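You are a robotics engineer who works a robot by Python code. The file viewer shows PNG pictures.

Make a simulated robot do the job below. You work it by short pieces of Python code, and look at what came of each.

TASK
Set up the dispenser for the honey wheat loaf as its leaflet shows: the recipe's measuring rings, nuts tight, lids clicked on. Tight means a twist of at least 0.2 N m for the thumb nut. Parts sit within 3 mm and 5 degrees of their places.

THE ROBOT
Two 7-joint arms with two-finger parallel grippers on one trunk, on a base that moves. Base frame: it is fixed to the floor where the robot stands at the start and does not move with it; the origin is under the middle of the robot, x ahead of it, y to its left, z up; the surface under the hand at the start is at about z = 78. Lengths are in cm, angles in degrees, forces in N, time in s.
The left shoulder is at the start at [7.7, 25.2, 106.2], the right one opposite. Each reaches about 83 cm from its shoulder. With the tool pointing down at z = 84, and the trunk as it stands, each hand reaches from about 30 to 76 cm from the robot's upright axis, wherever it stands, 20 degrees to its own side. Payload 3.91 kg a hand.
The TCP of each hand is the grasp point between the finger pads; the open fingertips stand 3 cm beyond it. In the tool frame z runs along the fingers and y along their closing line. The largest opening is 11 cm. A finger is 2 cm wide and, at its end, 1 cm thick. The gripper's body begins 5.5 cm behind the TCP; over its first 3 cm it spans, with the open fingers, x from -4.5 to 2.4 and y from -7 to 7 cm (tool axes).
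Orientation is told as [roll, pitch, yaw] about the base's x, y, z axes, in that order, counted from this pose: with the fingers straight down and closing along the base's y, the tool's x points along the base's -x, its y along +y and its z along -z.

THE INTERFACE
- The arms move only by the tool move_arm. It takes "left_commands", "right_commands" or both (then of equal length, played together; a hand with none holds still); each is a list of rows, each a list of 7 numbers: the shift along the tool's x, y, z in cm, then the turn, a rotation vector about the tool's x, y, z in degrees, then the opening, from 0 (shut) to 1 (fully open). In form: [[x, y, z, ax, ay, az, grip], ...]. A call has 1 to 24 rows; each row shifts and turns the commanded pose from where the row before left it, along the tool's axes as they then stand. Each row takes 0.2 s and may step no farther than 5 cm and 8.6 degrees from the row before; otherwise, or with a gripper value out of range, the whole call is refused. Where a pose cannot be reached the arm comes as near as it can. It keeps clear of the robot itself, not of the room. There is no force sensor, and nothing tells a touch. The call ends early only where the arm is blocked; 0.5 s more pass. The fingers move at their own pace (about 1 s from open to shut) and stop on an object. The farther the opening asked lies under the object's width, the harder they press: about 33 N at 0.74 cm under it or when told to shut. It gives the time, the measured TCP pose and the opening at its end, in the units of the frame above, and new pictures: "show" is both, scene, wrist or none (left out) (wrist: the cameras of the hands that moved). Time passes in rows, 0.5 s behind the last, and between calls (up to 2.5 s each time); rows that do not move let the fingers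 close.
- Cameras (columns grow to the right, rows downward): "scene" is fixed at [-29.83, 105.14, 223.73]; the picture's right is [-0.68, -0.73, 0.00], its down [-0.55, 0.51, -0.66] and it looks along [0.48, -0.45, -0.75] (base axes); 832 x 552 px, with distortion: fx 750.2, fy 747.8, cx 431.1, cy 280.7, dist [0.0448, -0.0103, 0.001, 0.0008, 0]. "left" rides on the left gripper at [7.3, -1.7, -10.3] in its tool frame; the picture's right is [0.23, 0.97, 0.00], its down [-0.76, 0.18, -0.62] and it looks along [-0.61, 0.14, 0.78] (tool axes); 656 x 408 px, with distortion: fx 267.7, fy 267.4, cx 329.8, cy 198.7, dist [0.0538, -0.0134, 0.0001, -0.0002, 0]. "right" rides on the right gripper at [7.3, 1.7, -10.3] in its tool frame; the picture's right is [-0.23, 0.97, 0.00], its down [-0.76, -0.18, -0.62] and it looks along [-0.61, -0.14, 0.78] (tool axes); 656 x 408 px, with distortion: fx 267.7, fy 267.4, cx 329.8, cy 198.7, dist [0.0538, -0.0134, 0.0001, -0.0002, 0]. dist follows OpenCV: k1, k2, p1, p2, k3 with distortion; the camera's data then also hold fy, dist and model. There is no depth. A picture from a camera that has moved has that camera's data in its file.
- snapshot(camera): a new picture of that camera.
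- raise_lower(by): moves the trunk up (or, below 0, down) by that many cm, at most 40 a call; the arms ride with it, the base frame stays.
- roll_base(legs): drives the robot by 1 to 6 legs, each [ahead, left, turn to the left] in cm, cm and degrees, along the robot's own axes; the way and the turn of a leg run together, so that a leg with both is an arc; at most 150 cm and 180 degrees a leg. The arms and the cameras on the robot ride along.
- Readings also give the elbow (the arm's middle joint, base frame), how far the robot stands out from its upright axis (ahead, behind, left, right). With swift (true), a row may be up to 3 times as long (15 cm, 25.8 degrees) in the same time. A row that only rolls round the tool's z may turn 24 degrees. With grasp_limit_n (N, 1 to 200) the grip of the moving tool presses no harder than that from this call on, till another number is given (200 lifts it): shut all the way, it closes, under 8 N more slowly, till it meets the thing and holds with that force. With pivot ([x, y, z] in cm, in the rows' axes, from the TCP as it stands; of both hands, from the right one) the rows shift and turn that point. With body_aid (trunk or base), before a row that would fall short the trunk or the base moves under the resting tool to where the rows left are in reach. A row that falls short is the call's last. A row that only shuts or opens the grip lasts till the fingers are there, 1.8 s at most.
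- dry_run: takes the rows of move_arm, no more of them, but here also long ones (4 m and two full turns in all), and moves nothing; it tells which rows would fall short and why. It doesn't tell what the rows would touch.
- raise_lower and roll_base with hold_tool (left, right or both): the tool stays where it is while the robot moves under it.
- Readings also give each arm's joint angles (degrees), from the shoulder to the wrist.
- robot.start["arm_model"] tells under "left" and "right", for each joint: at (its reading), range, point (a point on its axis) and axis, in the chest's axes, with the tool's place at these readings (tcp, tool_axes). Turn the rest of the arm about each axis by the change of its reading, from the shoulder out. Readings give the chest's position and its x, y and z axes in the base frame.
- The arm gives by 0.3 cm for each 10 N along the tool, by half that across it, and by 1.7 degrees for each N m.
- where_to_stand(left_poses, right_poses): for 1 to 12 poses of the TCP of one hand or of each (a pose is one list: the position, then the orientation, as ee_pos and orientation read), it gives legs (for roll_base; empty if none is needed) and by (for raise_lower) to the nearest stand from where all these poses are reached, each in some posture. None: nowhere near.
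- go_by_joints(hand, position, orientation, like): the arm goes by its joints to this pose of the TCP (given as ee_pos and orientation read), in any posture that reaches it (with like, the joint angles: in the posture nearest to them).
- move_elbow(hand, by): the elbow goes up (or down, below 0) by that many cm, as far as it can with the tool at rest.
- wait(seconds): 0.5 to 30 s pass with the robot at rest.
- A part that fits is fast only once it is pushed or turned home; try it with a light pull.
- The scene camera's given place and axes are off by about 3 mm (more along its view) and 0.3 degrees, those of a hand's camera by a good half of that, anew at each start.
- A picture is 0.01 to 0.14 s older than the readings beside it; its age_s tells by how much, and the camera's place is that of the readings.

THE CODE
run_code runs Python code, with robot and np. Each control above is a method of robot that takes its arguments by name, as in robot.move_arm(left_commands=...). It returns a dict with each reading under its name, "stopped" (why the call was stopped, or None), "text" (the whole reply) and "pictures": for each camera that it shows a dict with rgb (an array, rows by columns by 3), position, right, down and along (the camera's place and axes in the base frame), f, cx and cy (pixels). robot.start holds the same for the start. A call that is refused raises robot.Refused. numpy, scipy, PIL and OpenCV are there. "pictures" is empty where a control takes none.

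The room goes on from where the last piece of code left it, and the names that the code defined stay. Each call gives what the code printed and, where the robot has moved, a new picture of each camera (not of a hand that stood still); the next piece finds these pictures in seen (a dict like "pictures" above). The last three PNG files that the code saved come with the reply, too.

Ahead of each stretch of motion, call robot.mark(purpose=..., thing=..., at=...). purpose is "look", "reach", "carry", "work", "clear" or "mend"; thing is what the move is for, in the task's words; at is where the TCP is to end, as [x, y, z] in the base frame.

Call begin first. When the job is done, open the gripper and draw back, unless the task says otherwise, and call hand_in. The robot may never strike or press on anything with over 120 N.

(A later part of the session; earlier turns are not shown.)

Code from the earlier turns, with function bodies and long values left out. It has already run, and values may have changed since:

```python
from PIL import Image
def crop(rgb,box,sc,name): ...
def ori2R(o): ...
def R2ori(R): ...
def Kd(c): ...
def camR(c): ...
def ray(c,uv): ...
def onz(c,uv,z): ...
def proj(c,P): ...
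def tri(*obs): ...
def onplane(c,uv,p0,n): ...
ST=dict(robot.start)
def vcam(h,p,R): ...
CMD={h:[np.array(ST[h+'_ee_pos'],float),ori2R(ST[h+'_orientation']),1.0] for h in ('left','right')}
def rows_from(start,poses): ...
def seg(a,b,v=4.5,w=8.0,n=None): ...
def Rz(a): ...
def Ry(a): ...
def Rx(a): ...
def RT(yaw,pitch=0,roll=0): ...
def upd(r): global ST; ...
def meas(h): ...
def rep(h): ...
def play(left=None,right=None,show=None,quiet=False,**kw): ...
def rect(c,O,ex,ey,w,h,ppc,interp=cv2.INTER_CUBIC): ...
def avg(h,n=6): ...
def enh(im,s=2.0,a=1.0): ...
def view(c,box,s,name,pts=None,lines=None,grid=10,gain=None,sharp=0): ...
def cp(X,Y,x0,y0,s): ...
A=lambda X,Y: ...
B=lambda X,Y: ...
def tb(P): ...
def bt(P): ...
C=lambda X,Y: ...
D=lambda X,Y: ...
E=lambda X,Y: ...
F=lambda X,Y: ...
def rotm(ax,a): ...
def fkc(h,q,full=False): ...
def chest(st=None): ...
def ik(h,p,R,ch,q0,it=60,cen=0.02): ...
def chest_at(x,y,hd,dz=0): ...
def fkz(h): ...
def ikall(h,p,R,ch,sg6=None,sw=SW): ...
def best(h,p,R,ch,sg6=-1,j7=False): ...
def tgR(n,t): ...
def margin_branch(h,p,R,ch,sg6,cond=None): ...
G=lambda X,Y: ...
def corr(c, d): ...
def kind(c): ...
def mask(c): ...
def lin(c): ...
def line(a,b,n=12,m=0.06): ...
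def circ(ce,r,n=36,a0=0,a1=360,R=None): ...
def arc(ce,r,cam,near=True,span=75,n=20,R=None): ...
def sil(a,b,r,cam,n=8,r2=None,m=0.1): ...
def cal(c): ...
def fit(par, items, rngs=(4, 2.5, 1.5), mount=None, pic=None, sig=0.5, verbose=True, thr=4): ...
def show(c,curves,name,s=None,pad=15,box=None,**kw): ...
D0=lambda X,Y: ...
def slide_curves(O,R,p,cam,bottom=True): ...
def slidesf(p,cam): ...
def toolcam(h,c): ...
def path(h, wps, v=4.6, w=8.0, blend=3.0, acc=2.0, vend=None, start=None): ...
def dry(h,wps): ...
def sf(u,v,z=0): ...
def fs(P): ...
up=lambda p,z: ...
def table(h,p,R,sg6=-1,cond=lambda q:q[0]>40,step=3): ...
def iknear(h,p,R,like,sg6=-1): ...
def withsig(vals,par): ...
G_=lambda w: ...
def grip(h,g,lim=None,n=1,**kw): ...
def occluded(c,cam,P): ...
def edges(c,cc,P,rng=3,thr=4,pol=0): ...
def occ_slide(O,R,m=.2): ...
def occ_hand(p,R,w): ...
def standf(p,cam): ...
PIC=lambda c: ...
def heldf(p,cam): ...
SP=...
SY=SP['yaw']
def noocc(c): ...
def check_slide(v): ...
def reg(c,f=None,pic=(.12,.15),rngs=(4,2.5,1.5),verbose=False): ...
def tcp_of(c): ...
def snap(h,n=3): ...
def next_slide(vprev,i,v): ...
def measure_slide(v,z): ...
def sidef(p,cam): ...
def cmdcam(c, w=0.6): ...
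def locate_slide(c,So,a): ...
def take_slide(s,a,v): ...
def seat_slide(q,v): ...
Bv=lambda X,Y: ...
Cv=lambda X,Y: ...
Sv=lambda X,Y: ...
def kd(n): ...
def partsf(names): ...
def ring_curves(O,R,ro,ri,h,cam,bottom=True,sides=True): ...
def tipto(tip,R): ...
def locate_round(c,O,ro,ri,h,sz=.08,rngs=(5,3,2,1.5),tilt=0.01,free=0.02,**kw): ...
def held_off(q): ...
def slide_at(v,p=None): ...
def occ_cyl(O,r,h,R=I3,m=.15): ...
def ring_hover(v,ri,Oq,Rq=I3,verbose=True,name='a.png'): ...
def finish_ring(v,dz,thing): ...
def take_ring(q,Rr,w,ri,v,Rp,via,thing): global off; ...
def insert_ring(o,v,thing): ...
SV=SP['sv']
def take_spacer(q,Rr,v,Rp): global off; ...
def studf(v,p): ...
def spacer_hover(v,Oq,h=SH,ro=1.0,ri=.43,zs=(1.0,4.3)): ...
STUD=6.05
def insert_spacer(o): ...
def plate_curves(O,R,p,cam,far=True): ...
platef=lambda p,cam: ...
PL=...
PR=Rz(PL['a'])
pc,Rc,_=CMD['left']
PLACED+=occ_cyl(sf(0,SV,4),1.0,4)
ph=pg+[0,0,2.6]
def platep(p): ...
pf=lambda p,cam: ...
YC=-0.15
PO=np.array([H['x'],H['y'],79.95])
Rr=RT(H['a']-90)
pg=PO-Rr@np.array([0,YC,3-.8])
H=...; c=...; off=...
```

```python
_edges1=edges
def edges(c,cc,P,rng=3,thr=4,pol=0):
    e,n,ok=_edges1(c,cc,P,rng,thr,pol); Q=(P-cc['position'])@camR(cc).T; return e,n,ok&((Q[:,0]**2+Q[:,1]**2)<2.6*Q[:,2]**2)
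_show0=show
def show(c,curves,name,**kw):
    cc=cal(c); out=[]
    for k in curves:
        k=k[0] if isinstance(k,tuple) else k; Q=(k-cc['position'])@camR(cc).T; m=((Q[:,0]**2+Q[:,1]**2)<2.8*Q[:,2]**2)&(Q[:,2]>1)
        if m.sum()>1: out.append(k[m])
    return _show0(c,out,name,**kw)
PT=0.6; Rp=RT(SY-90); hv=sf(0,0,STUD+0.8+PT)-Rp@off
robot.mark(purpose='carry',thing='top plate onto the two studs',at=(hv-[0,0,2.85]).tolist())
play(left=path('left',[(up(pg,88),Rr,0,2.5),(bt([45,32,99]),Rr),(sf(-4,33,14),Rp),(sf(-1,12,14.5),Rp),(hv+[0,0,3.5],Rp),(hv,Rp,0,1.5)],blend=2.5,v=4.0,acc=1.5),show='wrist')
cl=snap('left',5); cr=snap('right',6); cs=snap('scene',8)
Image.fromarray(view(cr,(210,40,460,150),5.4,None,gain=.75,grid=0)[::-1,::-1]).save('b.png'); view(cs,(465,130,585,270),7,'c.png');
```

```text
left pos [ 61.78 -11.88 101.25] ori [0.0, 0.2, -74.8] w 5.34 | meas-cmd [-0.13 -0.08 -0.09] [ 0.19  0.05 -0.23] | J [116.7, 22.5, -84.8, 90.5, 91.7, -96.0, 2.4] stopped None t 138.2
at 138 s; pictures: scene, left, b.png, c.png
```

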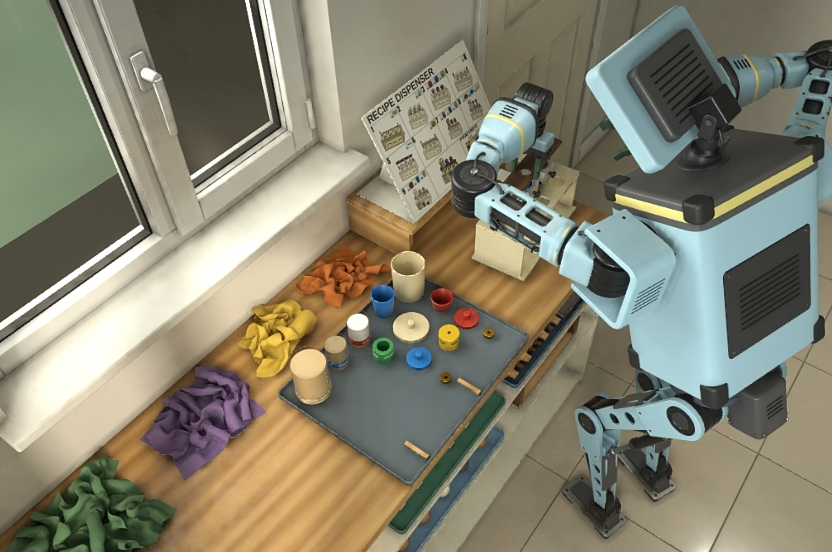

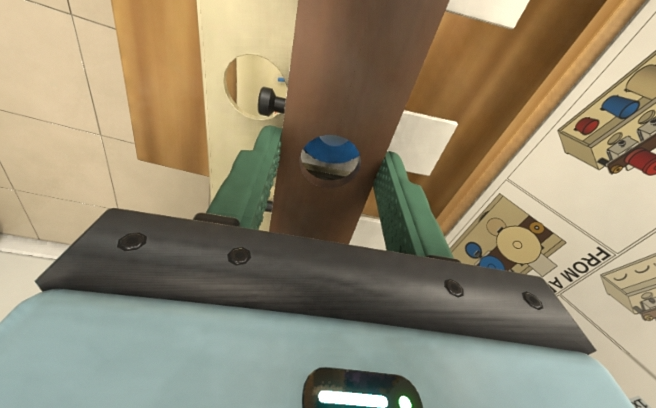

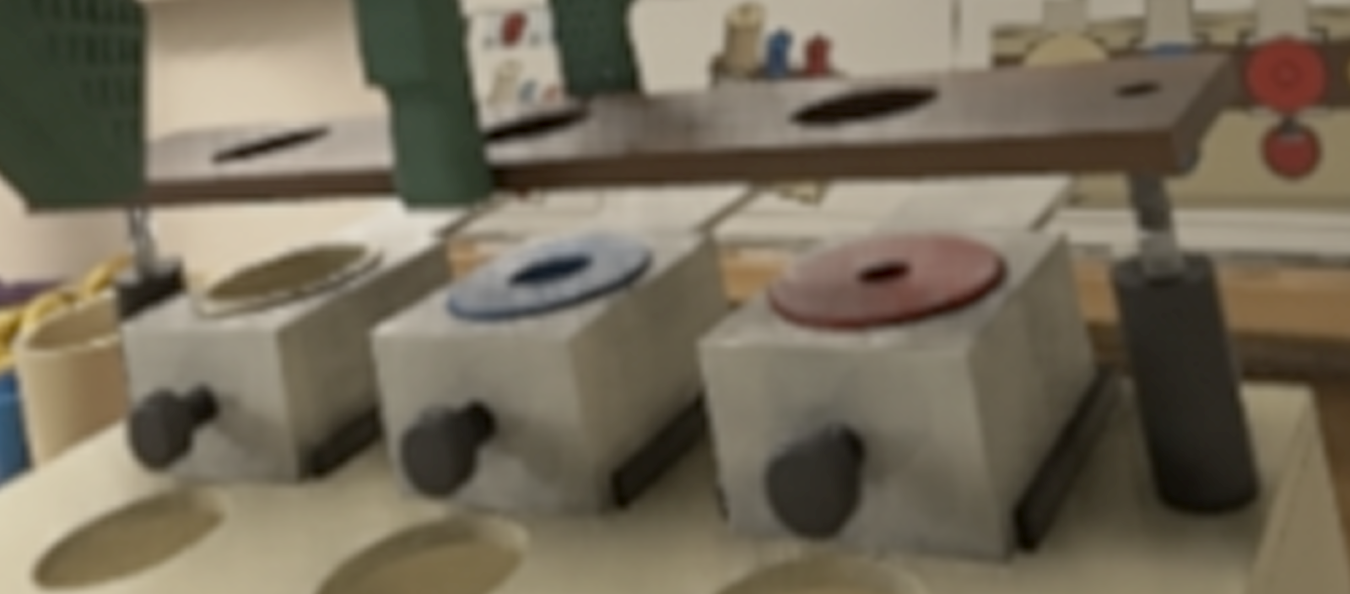

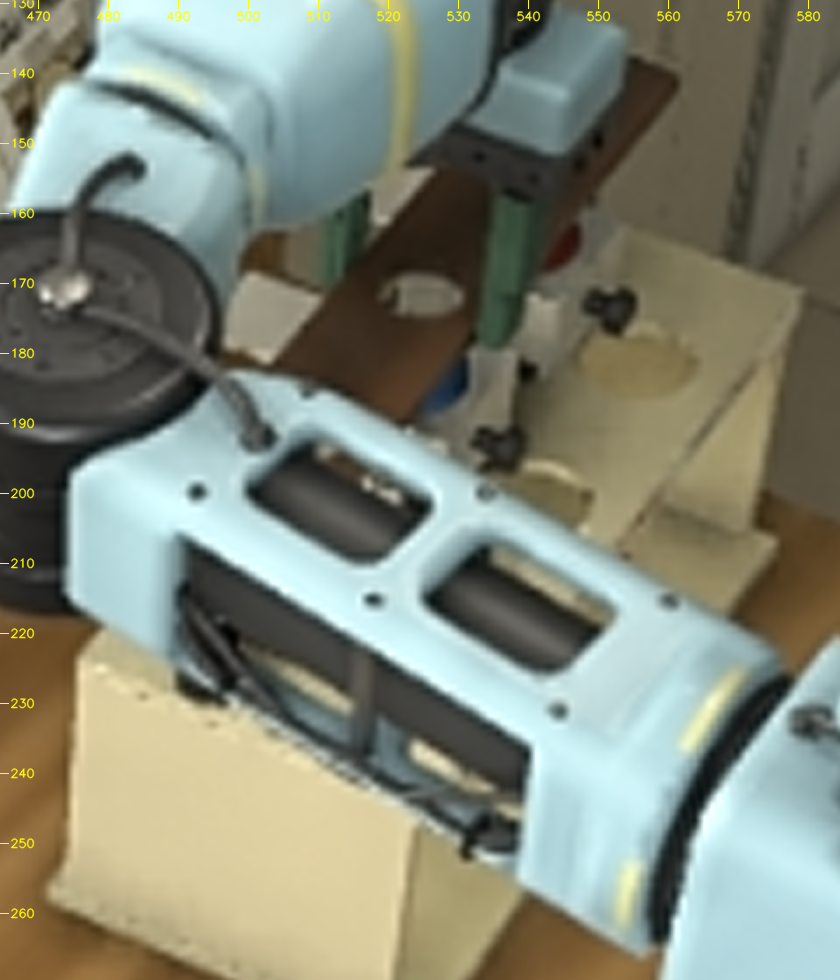

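```python
def plate_pose(p): return sf(p['u'],p['v'],p['z']),Rz(SY+p['a'])@Ry(p['pit'])@Rx(p['rol'])
def occ_plate(O,R,m=.15): return [('box',O,R,np.array([-2.7-m,-16-m,-PT-m]),np.array([2.7+m,16+m,m]))]
def plate_all(O,R,cam):
    cl=(np.array(cam)-O)@R; w,l=2.7,16.0; L=[]
    for s in (1,-1): L.append(line((s*w,-l,0),(s*w,l,0),60,.02)); L.append(circ((0,s*14.8,0),.42,12))
    L.append(line((-w,-l,0),(w,-l,0),12))
    for k in (1,0,-1): L.append(circ((0,9.*k,0),1.61,30))
    if cl[0]<-10: L+=[line((-w,-l,-PT),(-w,l,-PT),60,.02),line((-w,-l,-PT),(w,-l,-PT),10)]
    return [k@R.T+O for k in L]
def deckf(cam):
    L=standf(SP,cam)
    if (fs(cam)[0]>-9): L+=[circ(sf(SP['hu'],9*k,0),SP['hr'],40) for k in (1,0,-1)]
    return L
def tailsf(cam):
    L=[]
    for v in (9,0,-9):
        O,R=slide_at(v); L+=[k@R.T+O for k in (line((4,2.0,0),(7.5,2.0,0),8),line((4,-2.0,0),(7.5,-2.0,0),8),line((7.5,2,0),(7.5,-2,0),8))]
    return L
def plate_hover(cl,cr,z0):
    pc,Rc,_=CMD['left']; cmdcam(cl,.5); hand=occ_hand(pc,Rc,5.4); O=pc+Rc@off
    for c in (cl,cr): c['occ']=PLACED+hand+occ_plate(O,Rz(SY))
    cl['occ']=[o_ for o_ in cl['occ']]
    fl=lambda p,cam:deckf(cam)+[k+[0,0,.3] for k in []]
    fit({},[(cl,fl)],rngs=(5,3,1.5),pic=(.1,.1)); reg(cr,verbose=True); print(cl['d'],cr['d'])
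    pfq=lambda p,cam:plate_all(*plate_pose(p),cam)
    q=fs(O); pr=dict(u=(q[0],.3),v=(q[1],.3),z=(q[2],.2),a=(0,1),pit=(0,.5),rol=(0,1))
    a_,b_=[dict(c,occ=hand) for c in (cl,cr)]
    out=[]
    for nm,it in (('left',[(a_,pfq)]),('right',[(b_,pfq)]),('both',[(a_,pfq),(b_,pfq)])):
        H=fit(pr,it,rngs=(4,2.5,1.5,1.2)); O2,R2=plate_pose(H); e=[fs(O2+R2@[0,s*14.8,-PT])-[0,s*SV,STUD] for s in (1,-1)]; print(nm,'hole-stud L',e[0],'R',e[1]); out.append((H,e))
    show(cl,deckf(cal(cl)['position'])+tailsf(0)+pfq(H,cal(cl)['position']),'a.png',box=(170,0,540,260))
    Image.fromarray(show(cr,pfq(H,cal(cr)['position'])+[line(sf(0,s*SV,4),sf(0,s*SV,7.5),3,0) for s in (1,-1)],None,box=(210,60,460,150),gain=.75,grid=0)[::-1,::-1]).save('b.png')
    return out
out=plate_hover(cl,cr,7.45)
```

```text
edges [(37, 0.78)]

  edges [(85, 0.13)]
[-0.13  0.11  0.06 -0.04 -0.02 -0.04] [-0.04 -0.04 -0.02  0.04 -0.09  0.01]
u=-0.09(0.02) v=0.15(0.06) z=7.39(0.06) a=-0.30(0.28) pit=0.00(0.50) rol=0.00(0.75)
  edges [(39, 0.12)]
left hole-stud L [-0.02  0.17  0.74] R [-0.17  0.13  0.73]
u=-0.28(0.14) v=-0.31(0.08) z=7.49(0.04) a=-0.13(0.48) pit=-0.28(0.23) rol=-0.33(0.13)
  edges [(237, 0.26)]
right hole-stud L [-0.24 -0.3   0.75] R [-0.31 -0.34  0.92]
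u=-0.11(0.01) v=-0.30(0.02) z=7.45(0.01) a=-0.38(0.14) pit=-0.25(0.21) rol=-0.39(0.07)
  edges [(46, 0.19), (234, 0.25)]
both hole-stud L [-0.01 -0.28  0.7 ] R [-0.21 -0.32  0.9 ]
at 138 s; pictures: a.png, b.png
```

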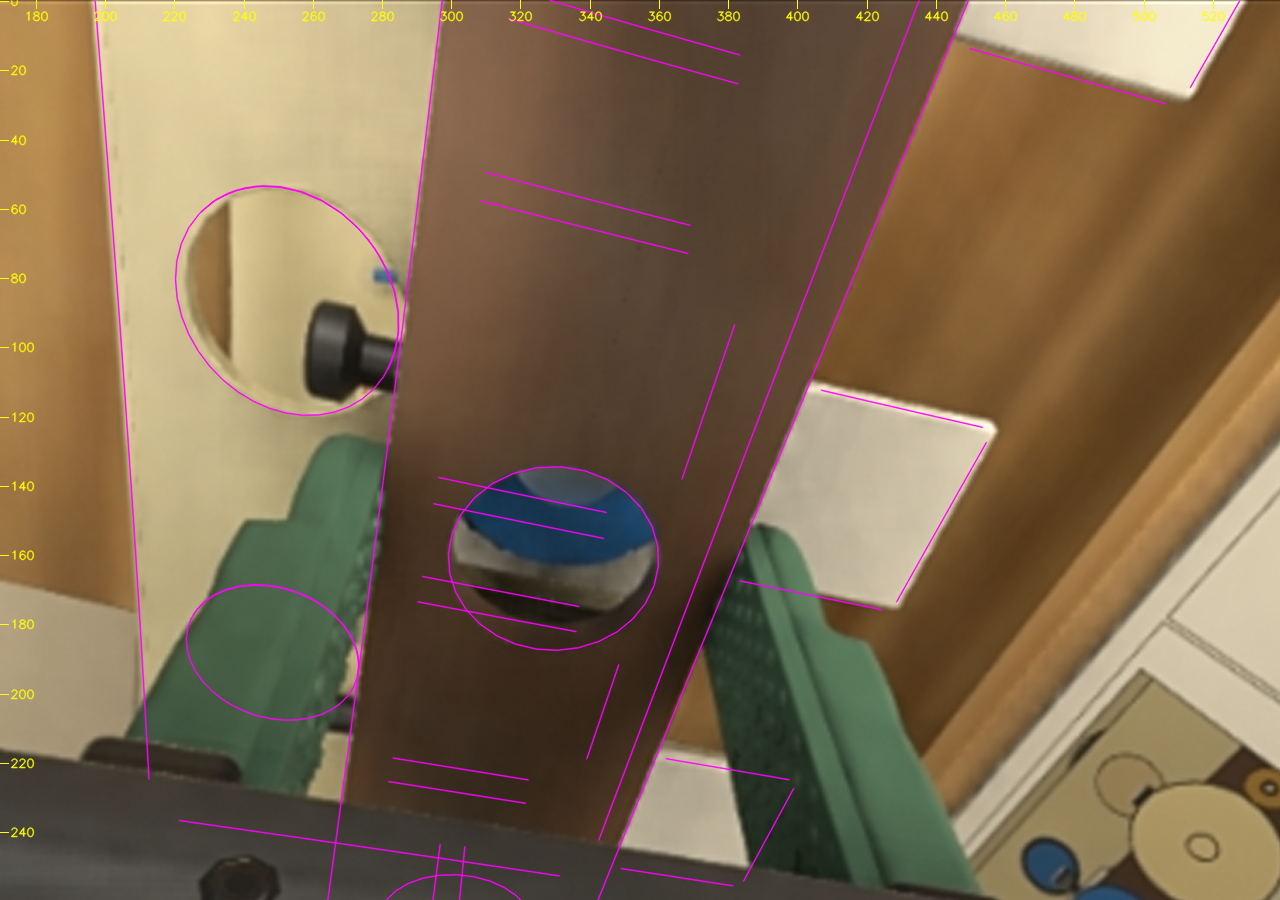

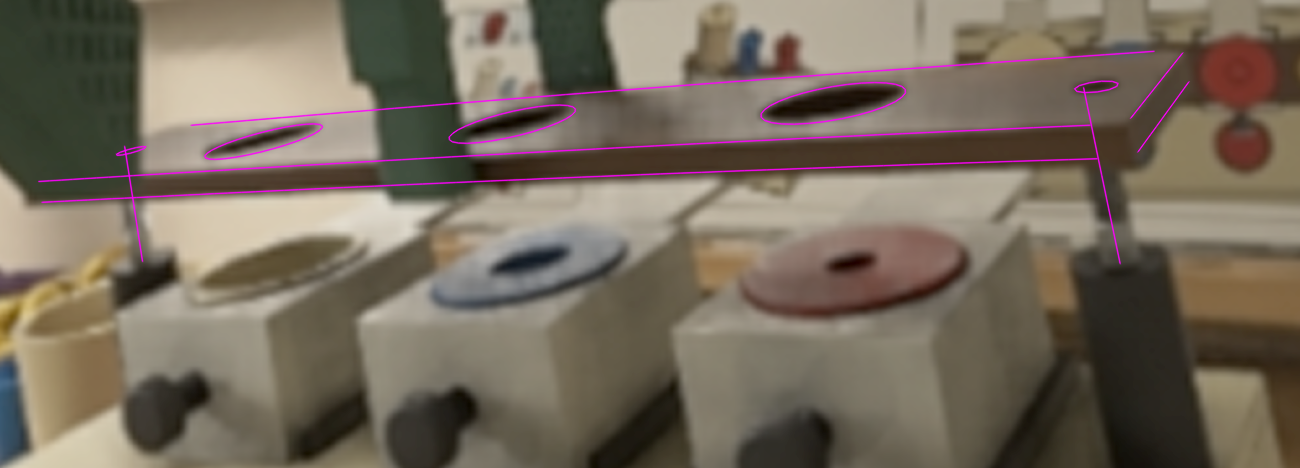

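```python
def dbg(c,curves,name,box,rng=2.5,**kw):
    cc=cal(c); pts=[]
    for k in curves:
        e,n,ok=edges(c,cc,k,rng); pts+=list(e[ok])
    return show(c,curves,name,box=box,pts=pts,**kw)
def plate_all(O,R,cam,t=None):
    t=t or PT; cl=(np.array(cam)-O)@R; w,l=2.7,16.0; L=[]
    side=cl[0]<-10
    for s in (1,-1): L.append(line((s*w,-l,0),(s*w,l,0),60 if side else 140,.02)); L.append(circ((0,s*14.8,0),.40,12))
    L.append(line((-w,-l,0),(w,-l,0),12))
    for k in (1,0,-1): L.append(circ((0,9.*k,0),1.58,30) if side else arc(np.array((0,9.*k,0)),1.61,cl,True,88,40))
    if side: L+=[line((-w,-l,-t),(-w,l,-t),60,.02),line((-w,-l,-t),(w,-l,-t),10)]
    return [k@R.T+O for k in L]
def deckl(cam):
    L=[line(sf(SP['df']-.03,-10,0),sf(SP['df']-.03,9,0),60),circ(sf(SP['hu'],0,0),SP['hr'],60)]
    return L
def tailsf(cam):
    L=[]
    for v in (9,0,-9):
        O,R=slide_at(v); L+=[k@R.T+O for k in (line((4,-2.0,0),(7.5,-2.0,0),5),line((7.5,2,0),(7.5,-2,0),5))]
    return L
def plate_hover(cl,cr):
    global PT
    pc,Rc,_=CMD['left']; cmdcam(cl,.5); hand=occ_hand(pc,Rc,5.4); O=pc+Rc@off
    cr['occ']=PLACED+hand+occ_plate(O,Rz(SY)); cl['occ']=occ_plate(O,Rz(SY))+[o_ for o_ in PLACED if o_[0]=='box' and o_[3][0]<-5]
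    fit({},[(cl,lambda p,cam:deckl(cam)+tailsf(cam))],rngs=(4,3,2,1.5),pic=(.15,.25)); reg(cr,verbose=True); print(cl['d'],cr['d'])
    pfq=lambda p,cam:plate_all(*plate_pose(p),cam,p['t'])
    q=fs(O); pr=dict(u=(q[0]-.1,.3),v=(q[1]-.15,.3),z=(q[2],.2),a=(0,1),pit=(0,.3),rol=(0,1),t=(.8,.05))
    a_=noocc(cl); b_=dict(cr,occ=hand); out=[]
    for nm,it in (('left',[(a_,pfq)]),('right',[(b_,pfq)]),('both',[(a_,pfq),(b_,pfq)])):
        H=fit(pr,it,rngs=(5,3,1.5,1.2)); O2,R2=plate_pose(H); e=[fs(O2+R2@[0,s*14.8,-H['t']])-[0,s*SV,STUD] for s in (1,-1)]; print(nm,'hole-stud L',e[0],'R',e[1]); out.append((H,e))
    dbg(a_,deckl(0)+tailsf(0)+pfq(H,cal(cl)['position']),'a.png',box=(170,0,540,260))
    Image.fromarray(show(cr,pfq(H,cal(cr)['position'])+[line(sf(0,s*SV,4),sf(0,s*SV,7.5),3,0) for s in (1,-1)],None,box=(210,60,460,150),gain=.75,grid=0)[::-1,::-1]).save('b.png')
    return out
PT=.8; out=plate_hover(cl,cr)
```

```text
edges [(79, 0.11)]

  edges [(85, 0.12)]
[-0.14  0.08  0.19 -0.05 -0.09  0.01] [-0.04 -0.04 -0.02  0.04 -0.09  0.01]
u=-0.11(0.01) v=-0.38(0.02) z=7.26(0.03) a=-0.38(0.10) pit=0.02(0.28) rol=-0.10(0.35) t=0.80(0.05)
  edges [(122, 0.11)]
left hole-stud L [-0.01 -0.37  0.39] R [-0.2  -0.4   0.44]
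u=-0.20(0.13) v=-0.30(0.08) z=7.49(0.03) a=-0.29(0.43) pit=-0.04(0.20) rol=-0.27(0.12) t=0.76(0.02)
  edges [(246, 0.17)]
right hole-stud L [-0.13 -0.29  0.62] R [-0.28 -0.33  0.76]
u=-0.14(0.01) v=-0.29(0.01) z=7.47(0.01) a=-0.10(0.11) pit=0.08(0.19) rol=-0.24(0.06) t=0.76(0.02)
  edges [(112, 0.39), (249, 0.18)]
both hole-stud L [-0.12 -0.28  0.6 ] R [-0.17 -0.32  0.73]
at 138 s; pictures: a.png, b.png
```

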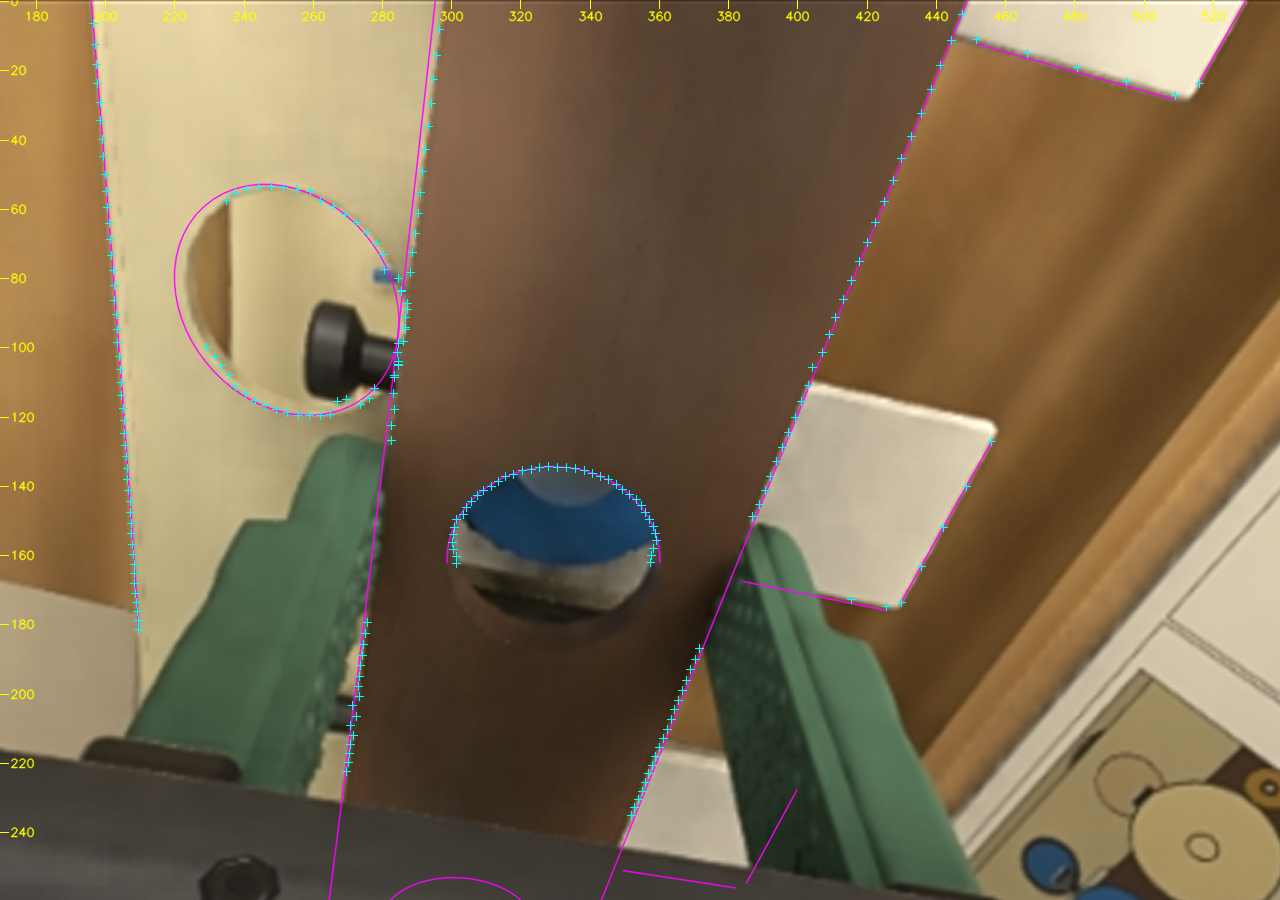

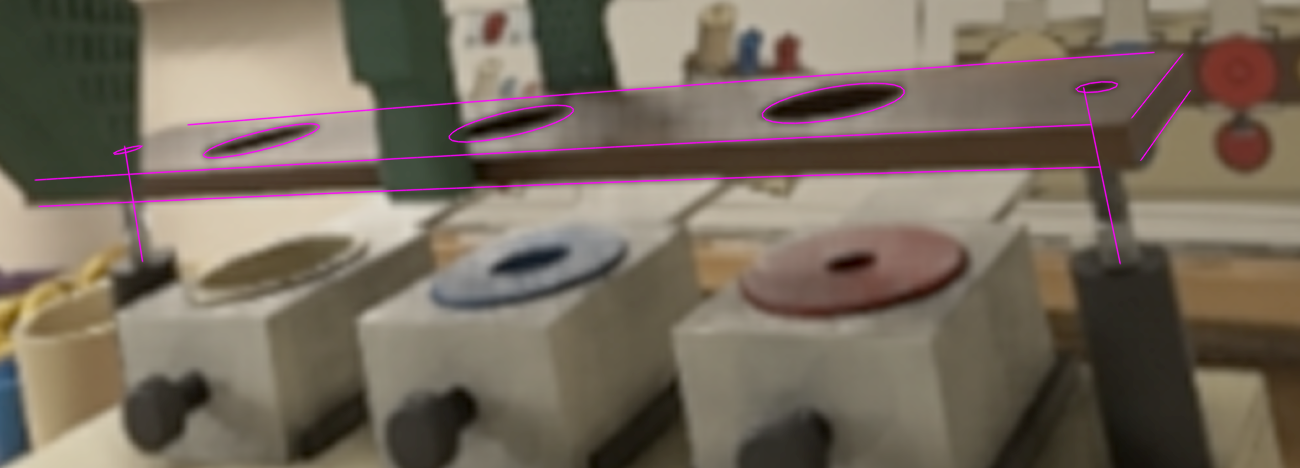

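```python
def plate_joint(cl,cr):
    pc,Rc,_=CMD['left']; cmdcam(cl,.5); hand=occ_hand(pc,Rc,5.4); O=pc+Rc@off
    cr['occ']=PLACED+hand+occ_plate(O,Rz(SY)); cl['occ']=occ_plate(O,Rz(SY))+[o_ for o_ in PLACED if o_[0]=='box' and o_[3][0]<-5]
    fit({},[(cl,lambda p,cam:deckl(cam)+tailsf(cam))],rngs=(4,3,2,1.5),pic=(.15,.25),verbose=False); reg(cr)
    pfq=lambda p,cam:plate_all(*plate_pose(p),cam,p['t'])
    q=fs(O); pr=dict(u=(q[0]-.1,.3),v=(q[1]-.3,.3),z=(q[2],.2),a=(0,1),pit=(0,.3),rol=(0,1),t=(.77,.02))
    cl['occ']=[]; cr['occ']=hand
    vis=lambda L:[k for k in L]
    D_=[line(sf(SP['df']-.03,-7,0),sf(SP['df']-.03,8,0),60),circ(sf(SP['hu'],0,0),SP['hr'],30,20,110)]
    H0=fit(pr,[(cr,pfq)],rngs=(5,3,1.5)); pr={k:(H0[k] if k in('z','rol') else pr[k][0],pr[k][1]) for k in pr}
    H=fit(pr,[(cl,lambda p,cam:pfq(p,cam)+D_+tailsf(cam)),(cr,pfq)],rngs=(5,3,2,1.5,1.2),pic=lambda c:(.15,.2) if kind(c)=='left' else None)
    O2,R2=plate_pose(H); e=[fs(O2+R2@[0,s*14.8,-H['t']])-[0,s*SV,STUD] for s in (1,-1)]; print('hole-stud L',e[0],'R',e[1],cl['d'])
    dbg(cl,D_+tailsf(0)+pfq(H,cal(cl)['position']),'a.png',box=(170,0,540,260))
    Image.fromarray(show(cr,pfq(H,cal(cr)['position'])+[line(sf(0,s*SV,4),sf(0,s*SV,H['z']),3,0) for s in (1,-1)],None,box=(210,60,460,150),gain=.75,grid=0)[::-1,::-1]).save('b.png')
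    return H,e
H,e=plate_joint(cl,cr)
pc,Rc,_=CMD['left']; Rn=Rz(-H['a'])@Rc; pn=pc+Rz(SY)@[-H['u'],-H['v'],-0.35]
play(left=[((pc+pn)/2,Rn,0),(pn,Rn,0),(pn,Rn,0)],show='wrist')
cl=snap('left',5); cr=snap('right',6); H,e=plate_joint(cl,cr)
```

```text
u=-0.21(0.13) v=-0.31(0.07) z=7.50(0.03) a=-0.26(0.42) pit=-0.01(0.19) rol=-0.26(0.12) t=0.76(0.01)
  edges [(247, 0.18)]
u=-0.08(0.03) v=-0.30(0.02) z=7.47(0.01) a=-0.31(0.14) pit=-0.04(0.19) rol=-0.28(0.06) t=0.76(0.01)
  edges [(194, 0.12), (248, 0.2)]
hole-stud L [ 0.   -0.29  0.58] R [-0.16 -0.33  0.72] [-0.14  0.1   0.   -0.22  0.09  0.04]
left pos [ 61.69 -11.41 101.04] ori [0.1, 0.1, -74.3] w 5.34 | meas-cmd [-0.22  0.08  0.05] [ 0.12 -0.07 -0.04] | J [116.4, 23.1, -84.9, 91.1, 91.5, -95.8, 2.8] stopped None t 139.0
u=-0.17(0.12) v=0.02(0.07) z=7.21(0.03) a=0.13(0.43) pit=-0.11(0.19) rol=-0.37(0.13) t=0.76(0.01)
  edges [(250, 0.15)]
u=-0.00(0.03) v=0.05(0.02) z=7.17(0.01) a=0.24(0.14) pit=-0.17(0.19) rol=-0.34(0.06) t=0.77(0.01)
  edges [(200, 0.13), (250, 0.18)]
hole-stud L [-0.06  0.06  0.26] R [0.06 0.03 0.44] [-0.13  0.19  0.13 -0.32  0.13 -0.  ]
at 139 s; pictures: scene, left, a.png, b.png
```

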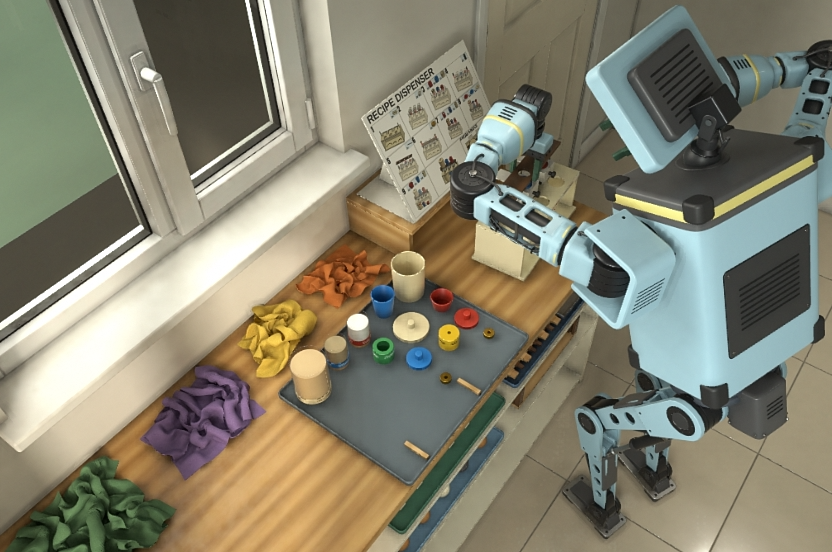

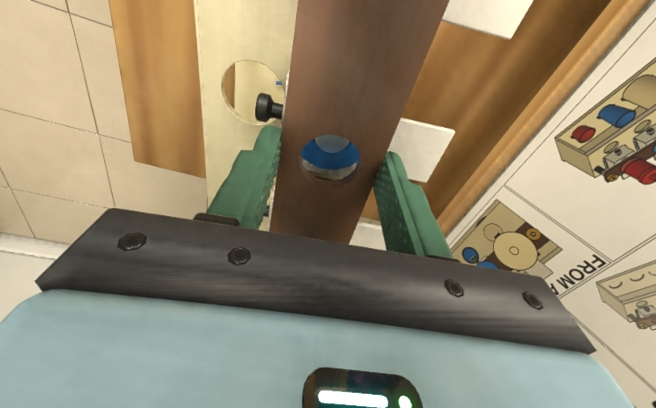

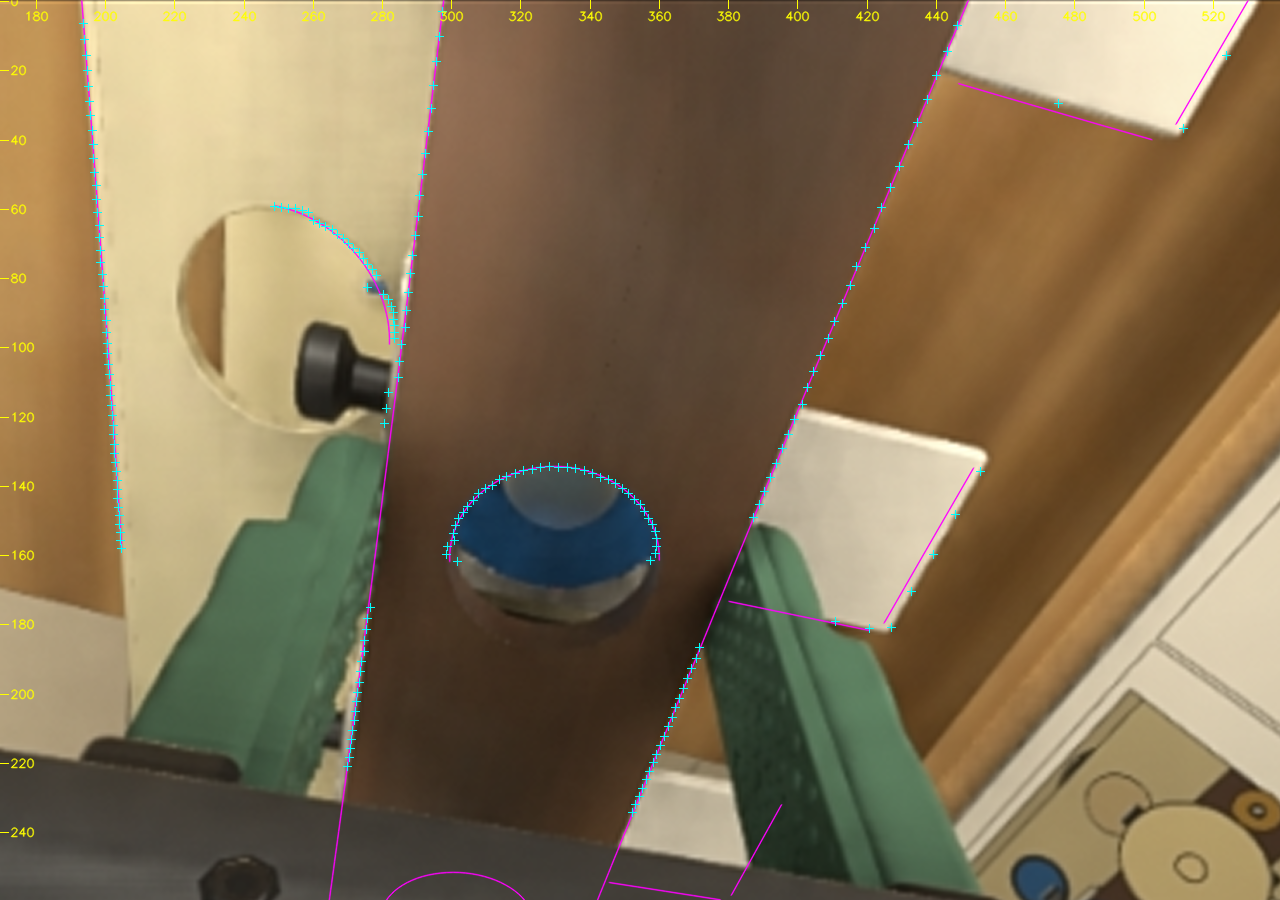

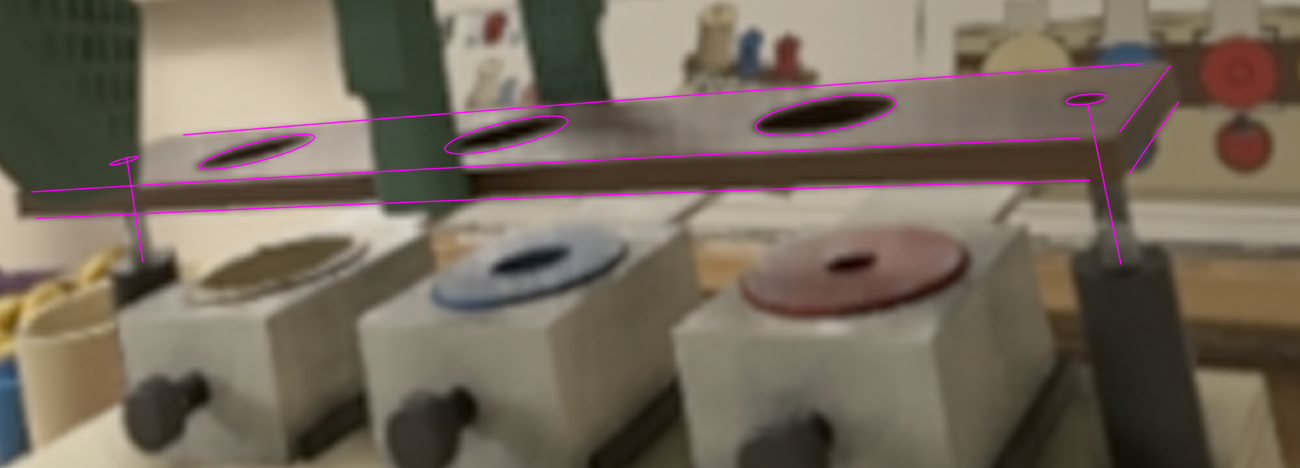

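```python
pc,Rc,_=CMD['left']; Rn=Rz(-0.17)@Rc; pn=pc+Rz(SY)@[0.03,-0.04,0]
play(left=[(pn-[0,0,k],Rn,0) for k in (.12,.3,.5,.7,.9)],show='wrist')
cl=snap('left',5); cr=snap('right',6); H,e=plate_joint(cl,cr)
```

```text
left pos [ 61.77 -11.52 100.03] ori [0.1, 0.2, -74.3] w 5.34 | meas-cmd [-0.18 -0.   -0.06] [ 0.22 -0.04  0.13] | J [115.6, 23.1, -85.2, 90.9, 90.7, -95.2, 2.7] stopped None t 140.3
u=-0.02(0.12) v=-0.00(0.07) z=6.37(0.03) a=0.15(0.38) pit=-0.09(0.19) rol=-0.35(0.12) t=0.76(0.01)
  edges [(265, 0.17)]
u=0.12(0.03) v=0.03(0.02) z=6.33(0.01) a=0.32(0.14) pit=-0.14(0.18) rol=-0.31(0.06) t=0.76(0.01)
  edges [(194, 0.09), (267, 0.18)]
hole-stud L [ 0.04  0.05 -0.56] R [ 0.2   0.01 -0.4 ] [-0.05  0.14 -0.03 -0.25  0.13 -0.01]
at 140 s; pictures: scene, left, a.png, b.png
```

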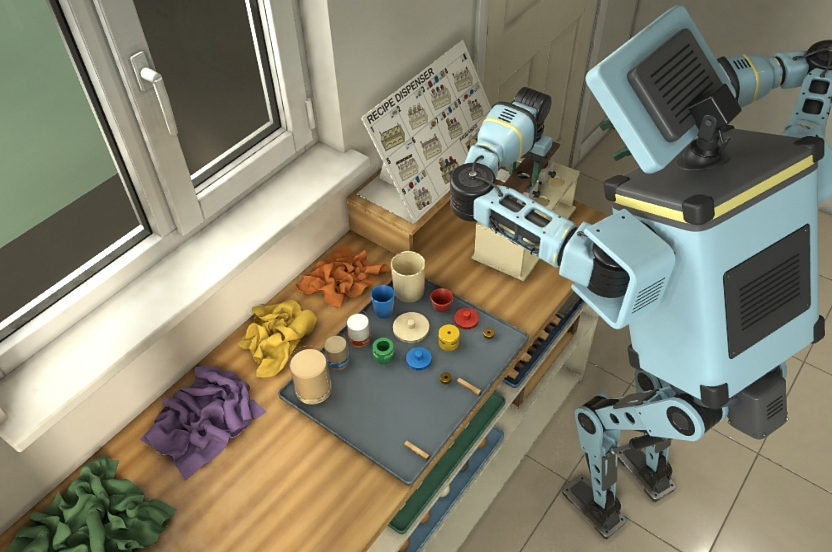

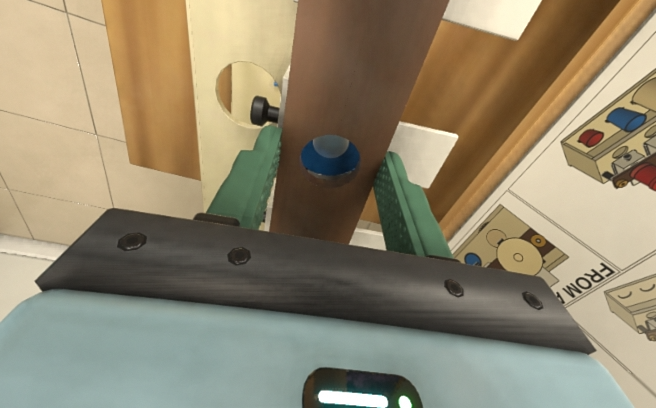

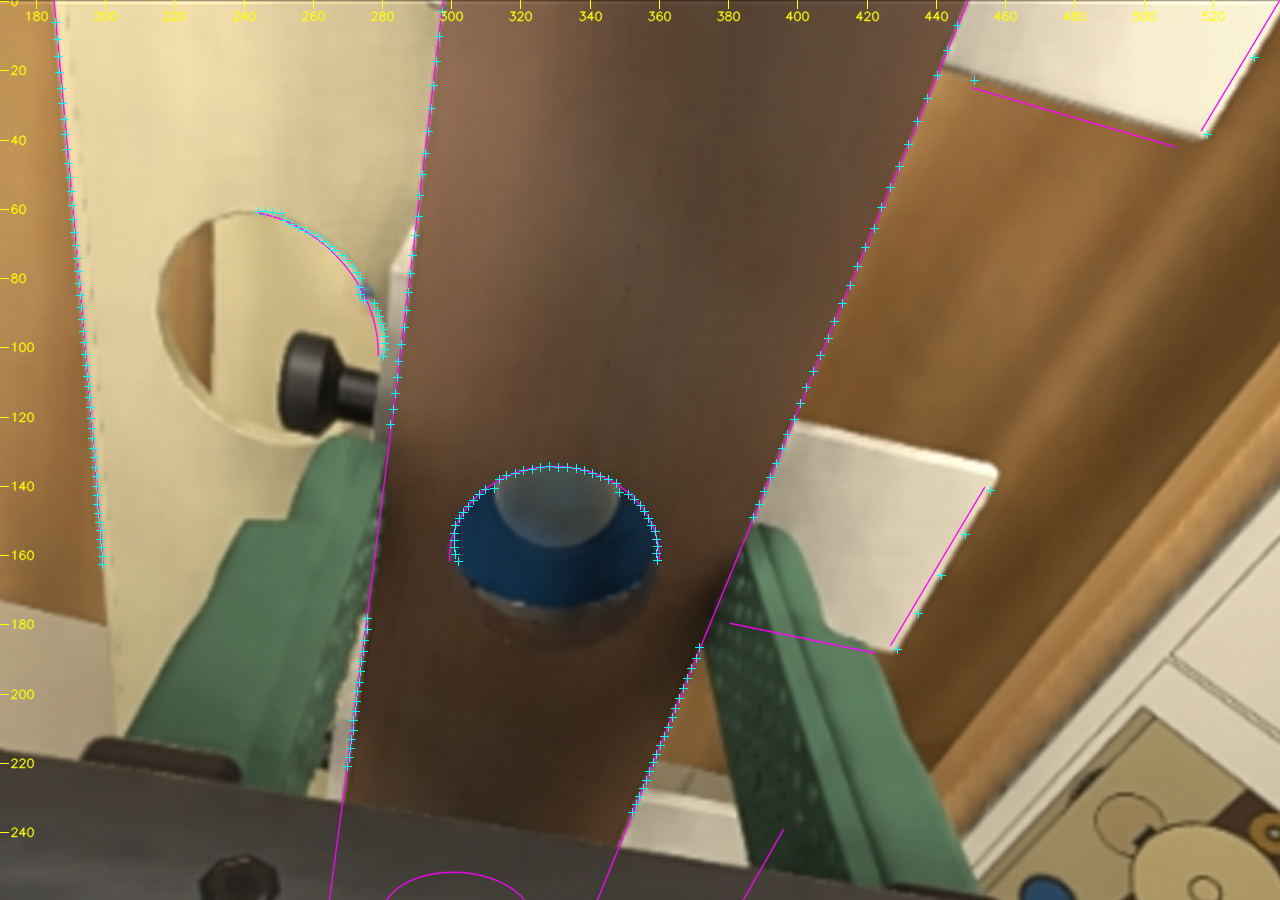

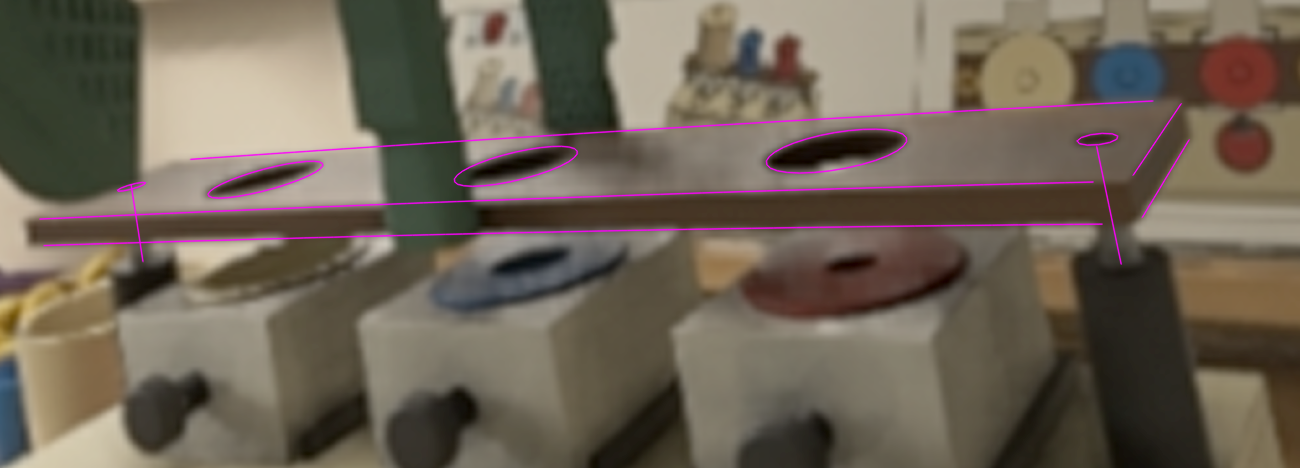

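```python
pc,Rc,_=CMD['left']; Rn=Rz(-0.1)@Rc; pn=pc+Rz(SY)@[-0.04,0,0]
play(left=[(pn-[0,0,k],Rn,0) for k in (.4,.85,1.25,1.58)],show='wrist')
cl=snap('left',5); cr=snap('right',6); H,e=plate_joint(cl,cr)
Image.fromarray(view(cr,(210,30,460,130),5.4,None,gain=.75,grid=0)[::-1,::-1]).save('c.png')
```

```text
left pos [ 61.84 -11.63  98.61] ori [0.2, 0.3, -74.6] w 5.34 | meas-cmd [-0.07 -0.1   0.1 ] [ 0.34 -0.11 -0.08] | J [114.2, 23.0, -85.9, 91.1, 89.4, -94.2, 2.6] stopped None t 141.4
u=-0.07(0.11) v=0.02(0.06) z=4.87(0.04) a=0.19(0.37) pit=-0.14(0.19) rol=-0.03(0.14) t=0.77(0.02)
  edges [(250, 0.16)]
u=0.06(0.03) v=0.02(0.02) z=4.83(0.01) a=0.10(0.14) pit=-0.18(0.18) rol=-0.06(0.07) t=0.77(0.01)
  edges [(196, 0.15), (246, 0.18)]
hole-stud L [ 0.04  0.04 -2.01] R [ 0.09  0.   -1.98] [-0.15  0.12  0.08 -0.33  0.15  0.02]
at 141 s; pictures: scene, left, a.png, b.png, c.png
```

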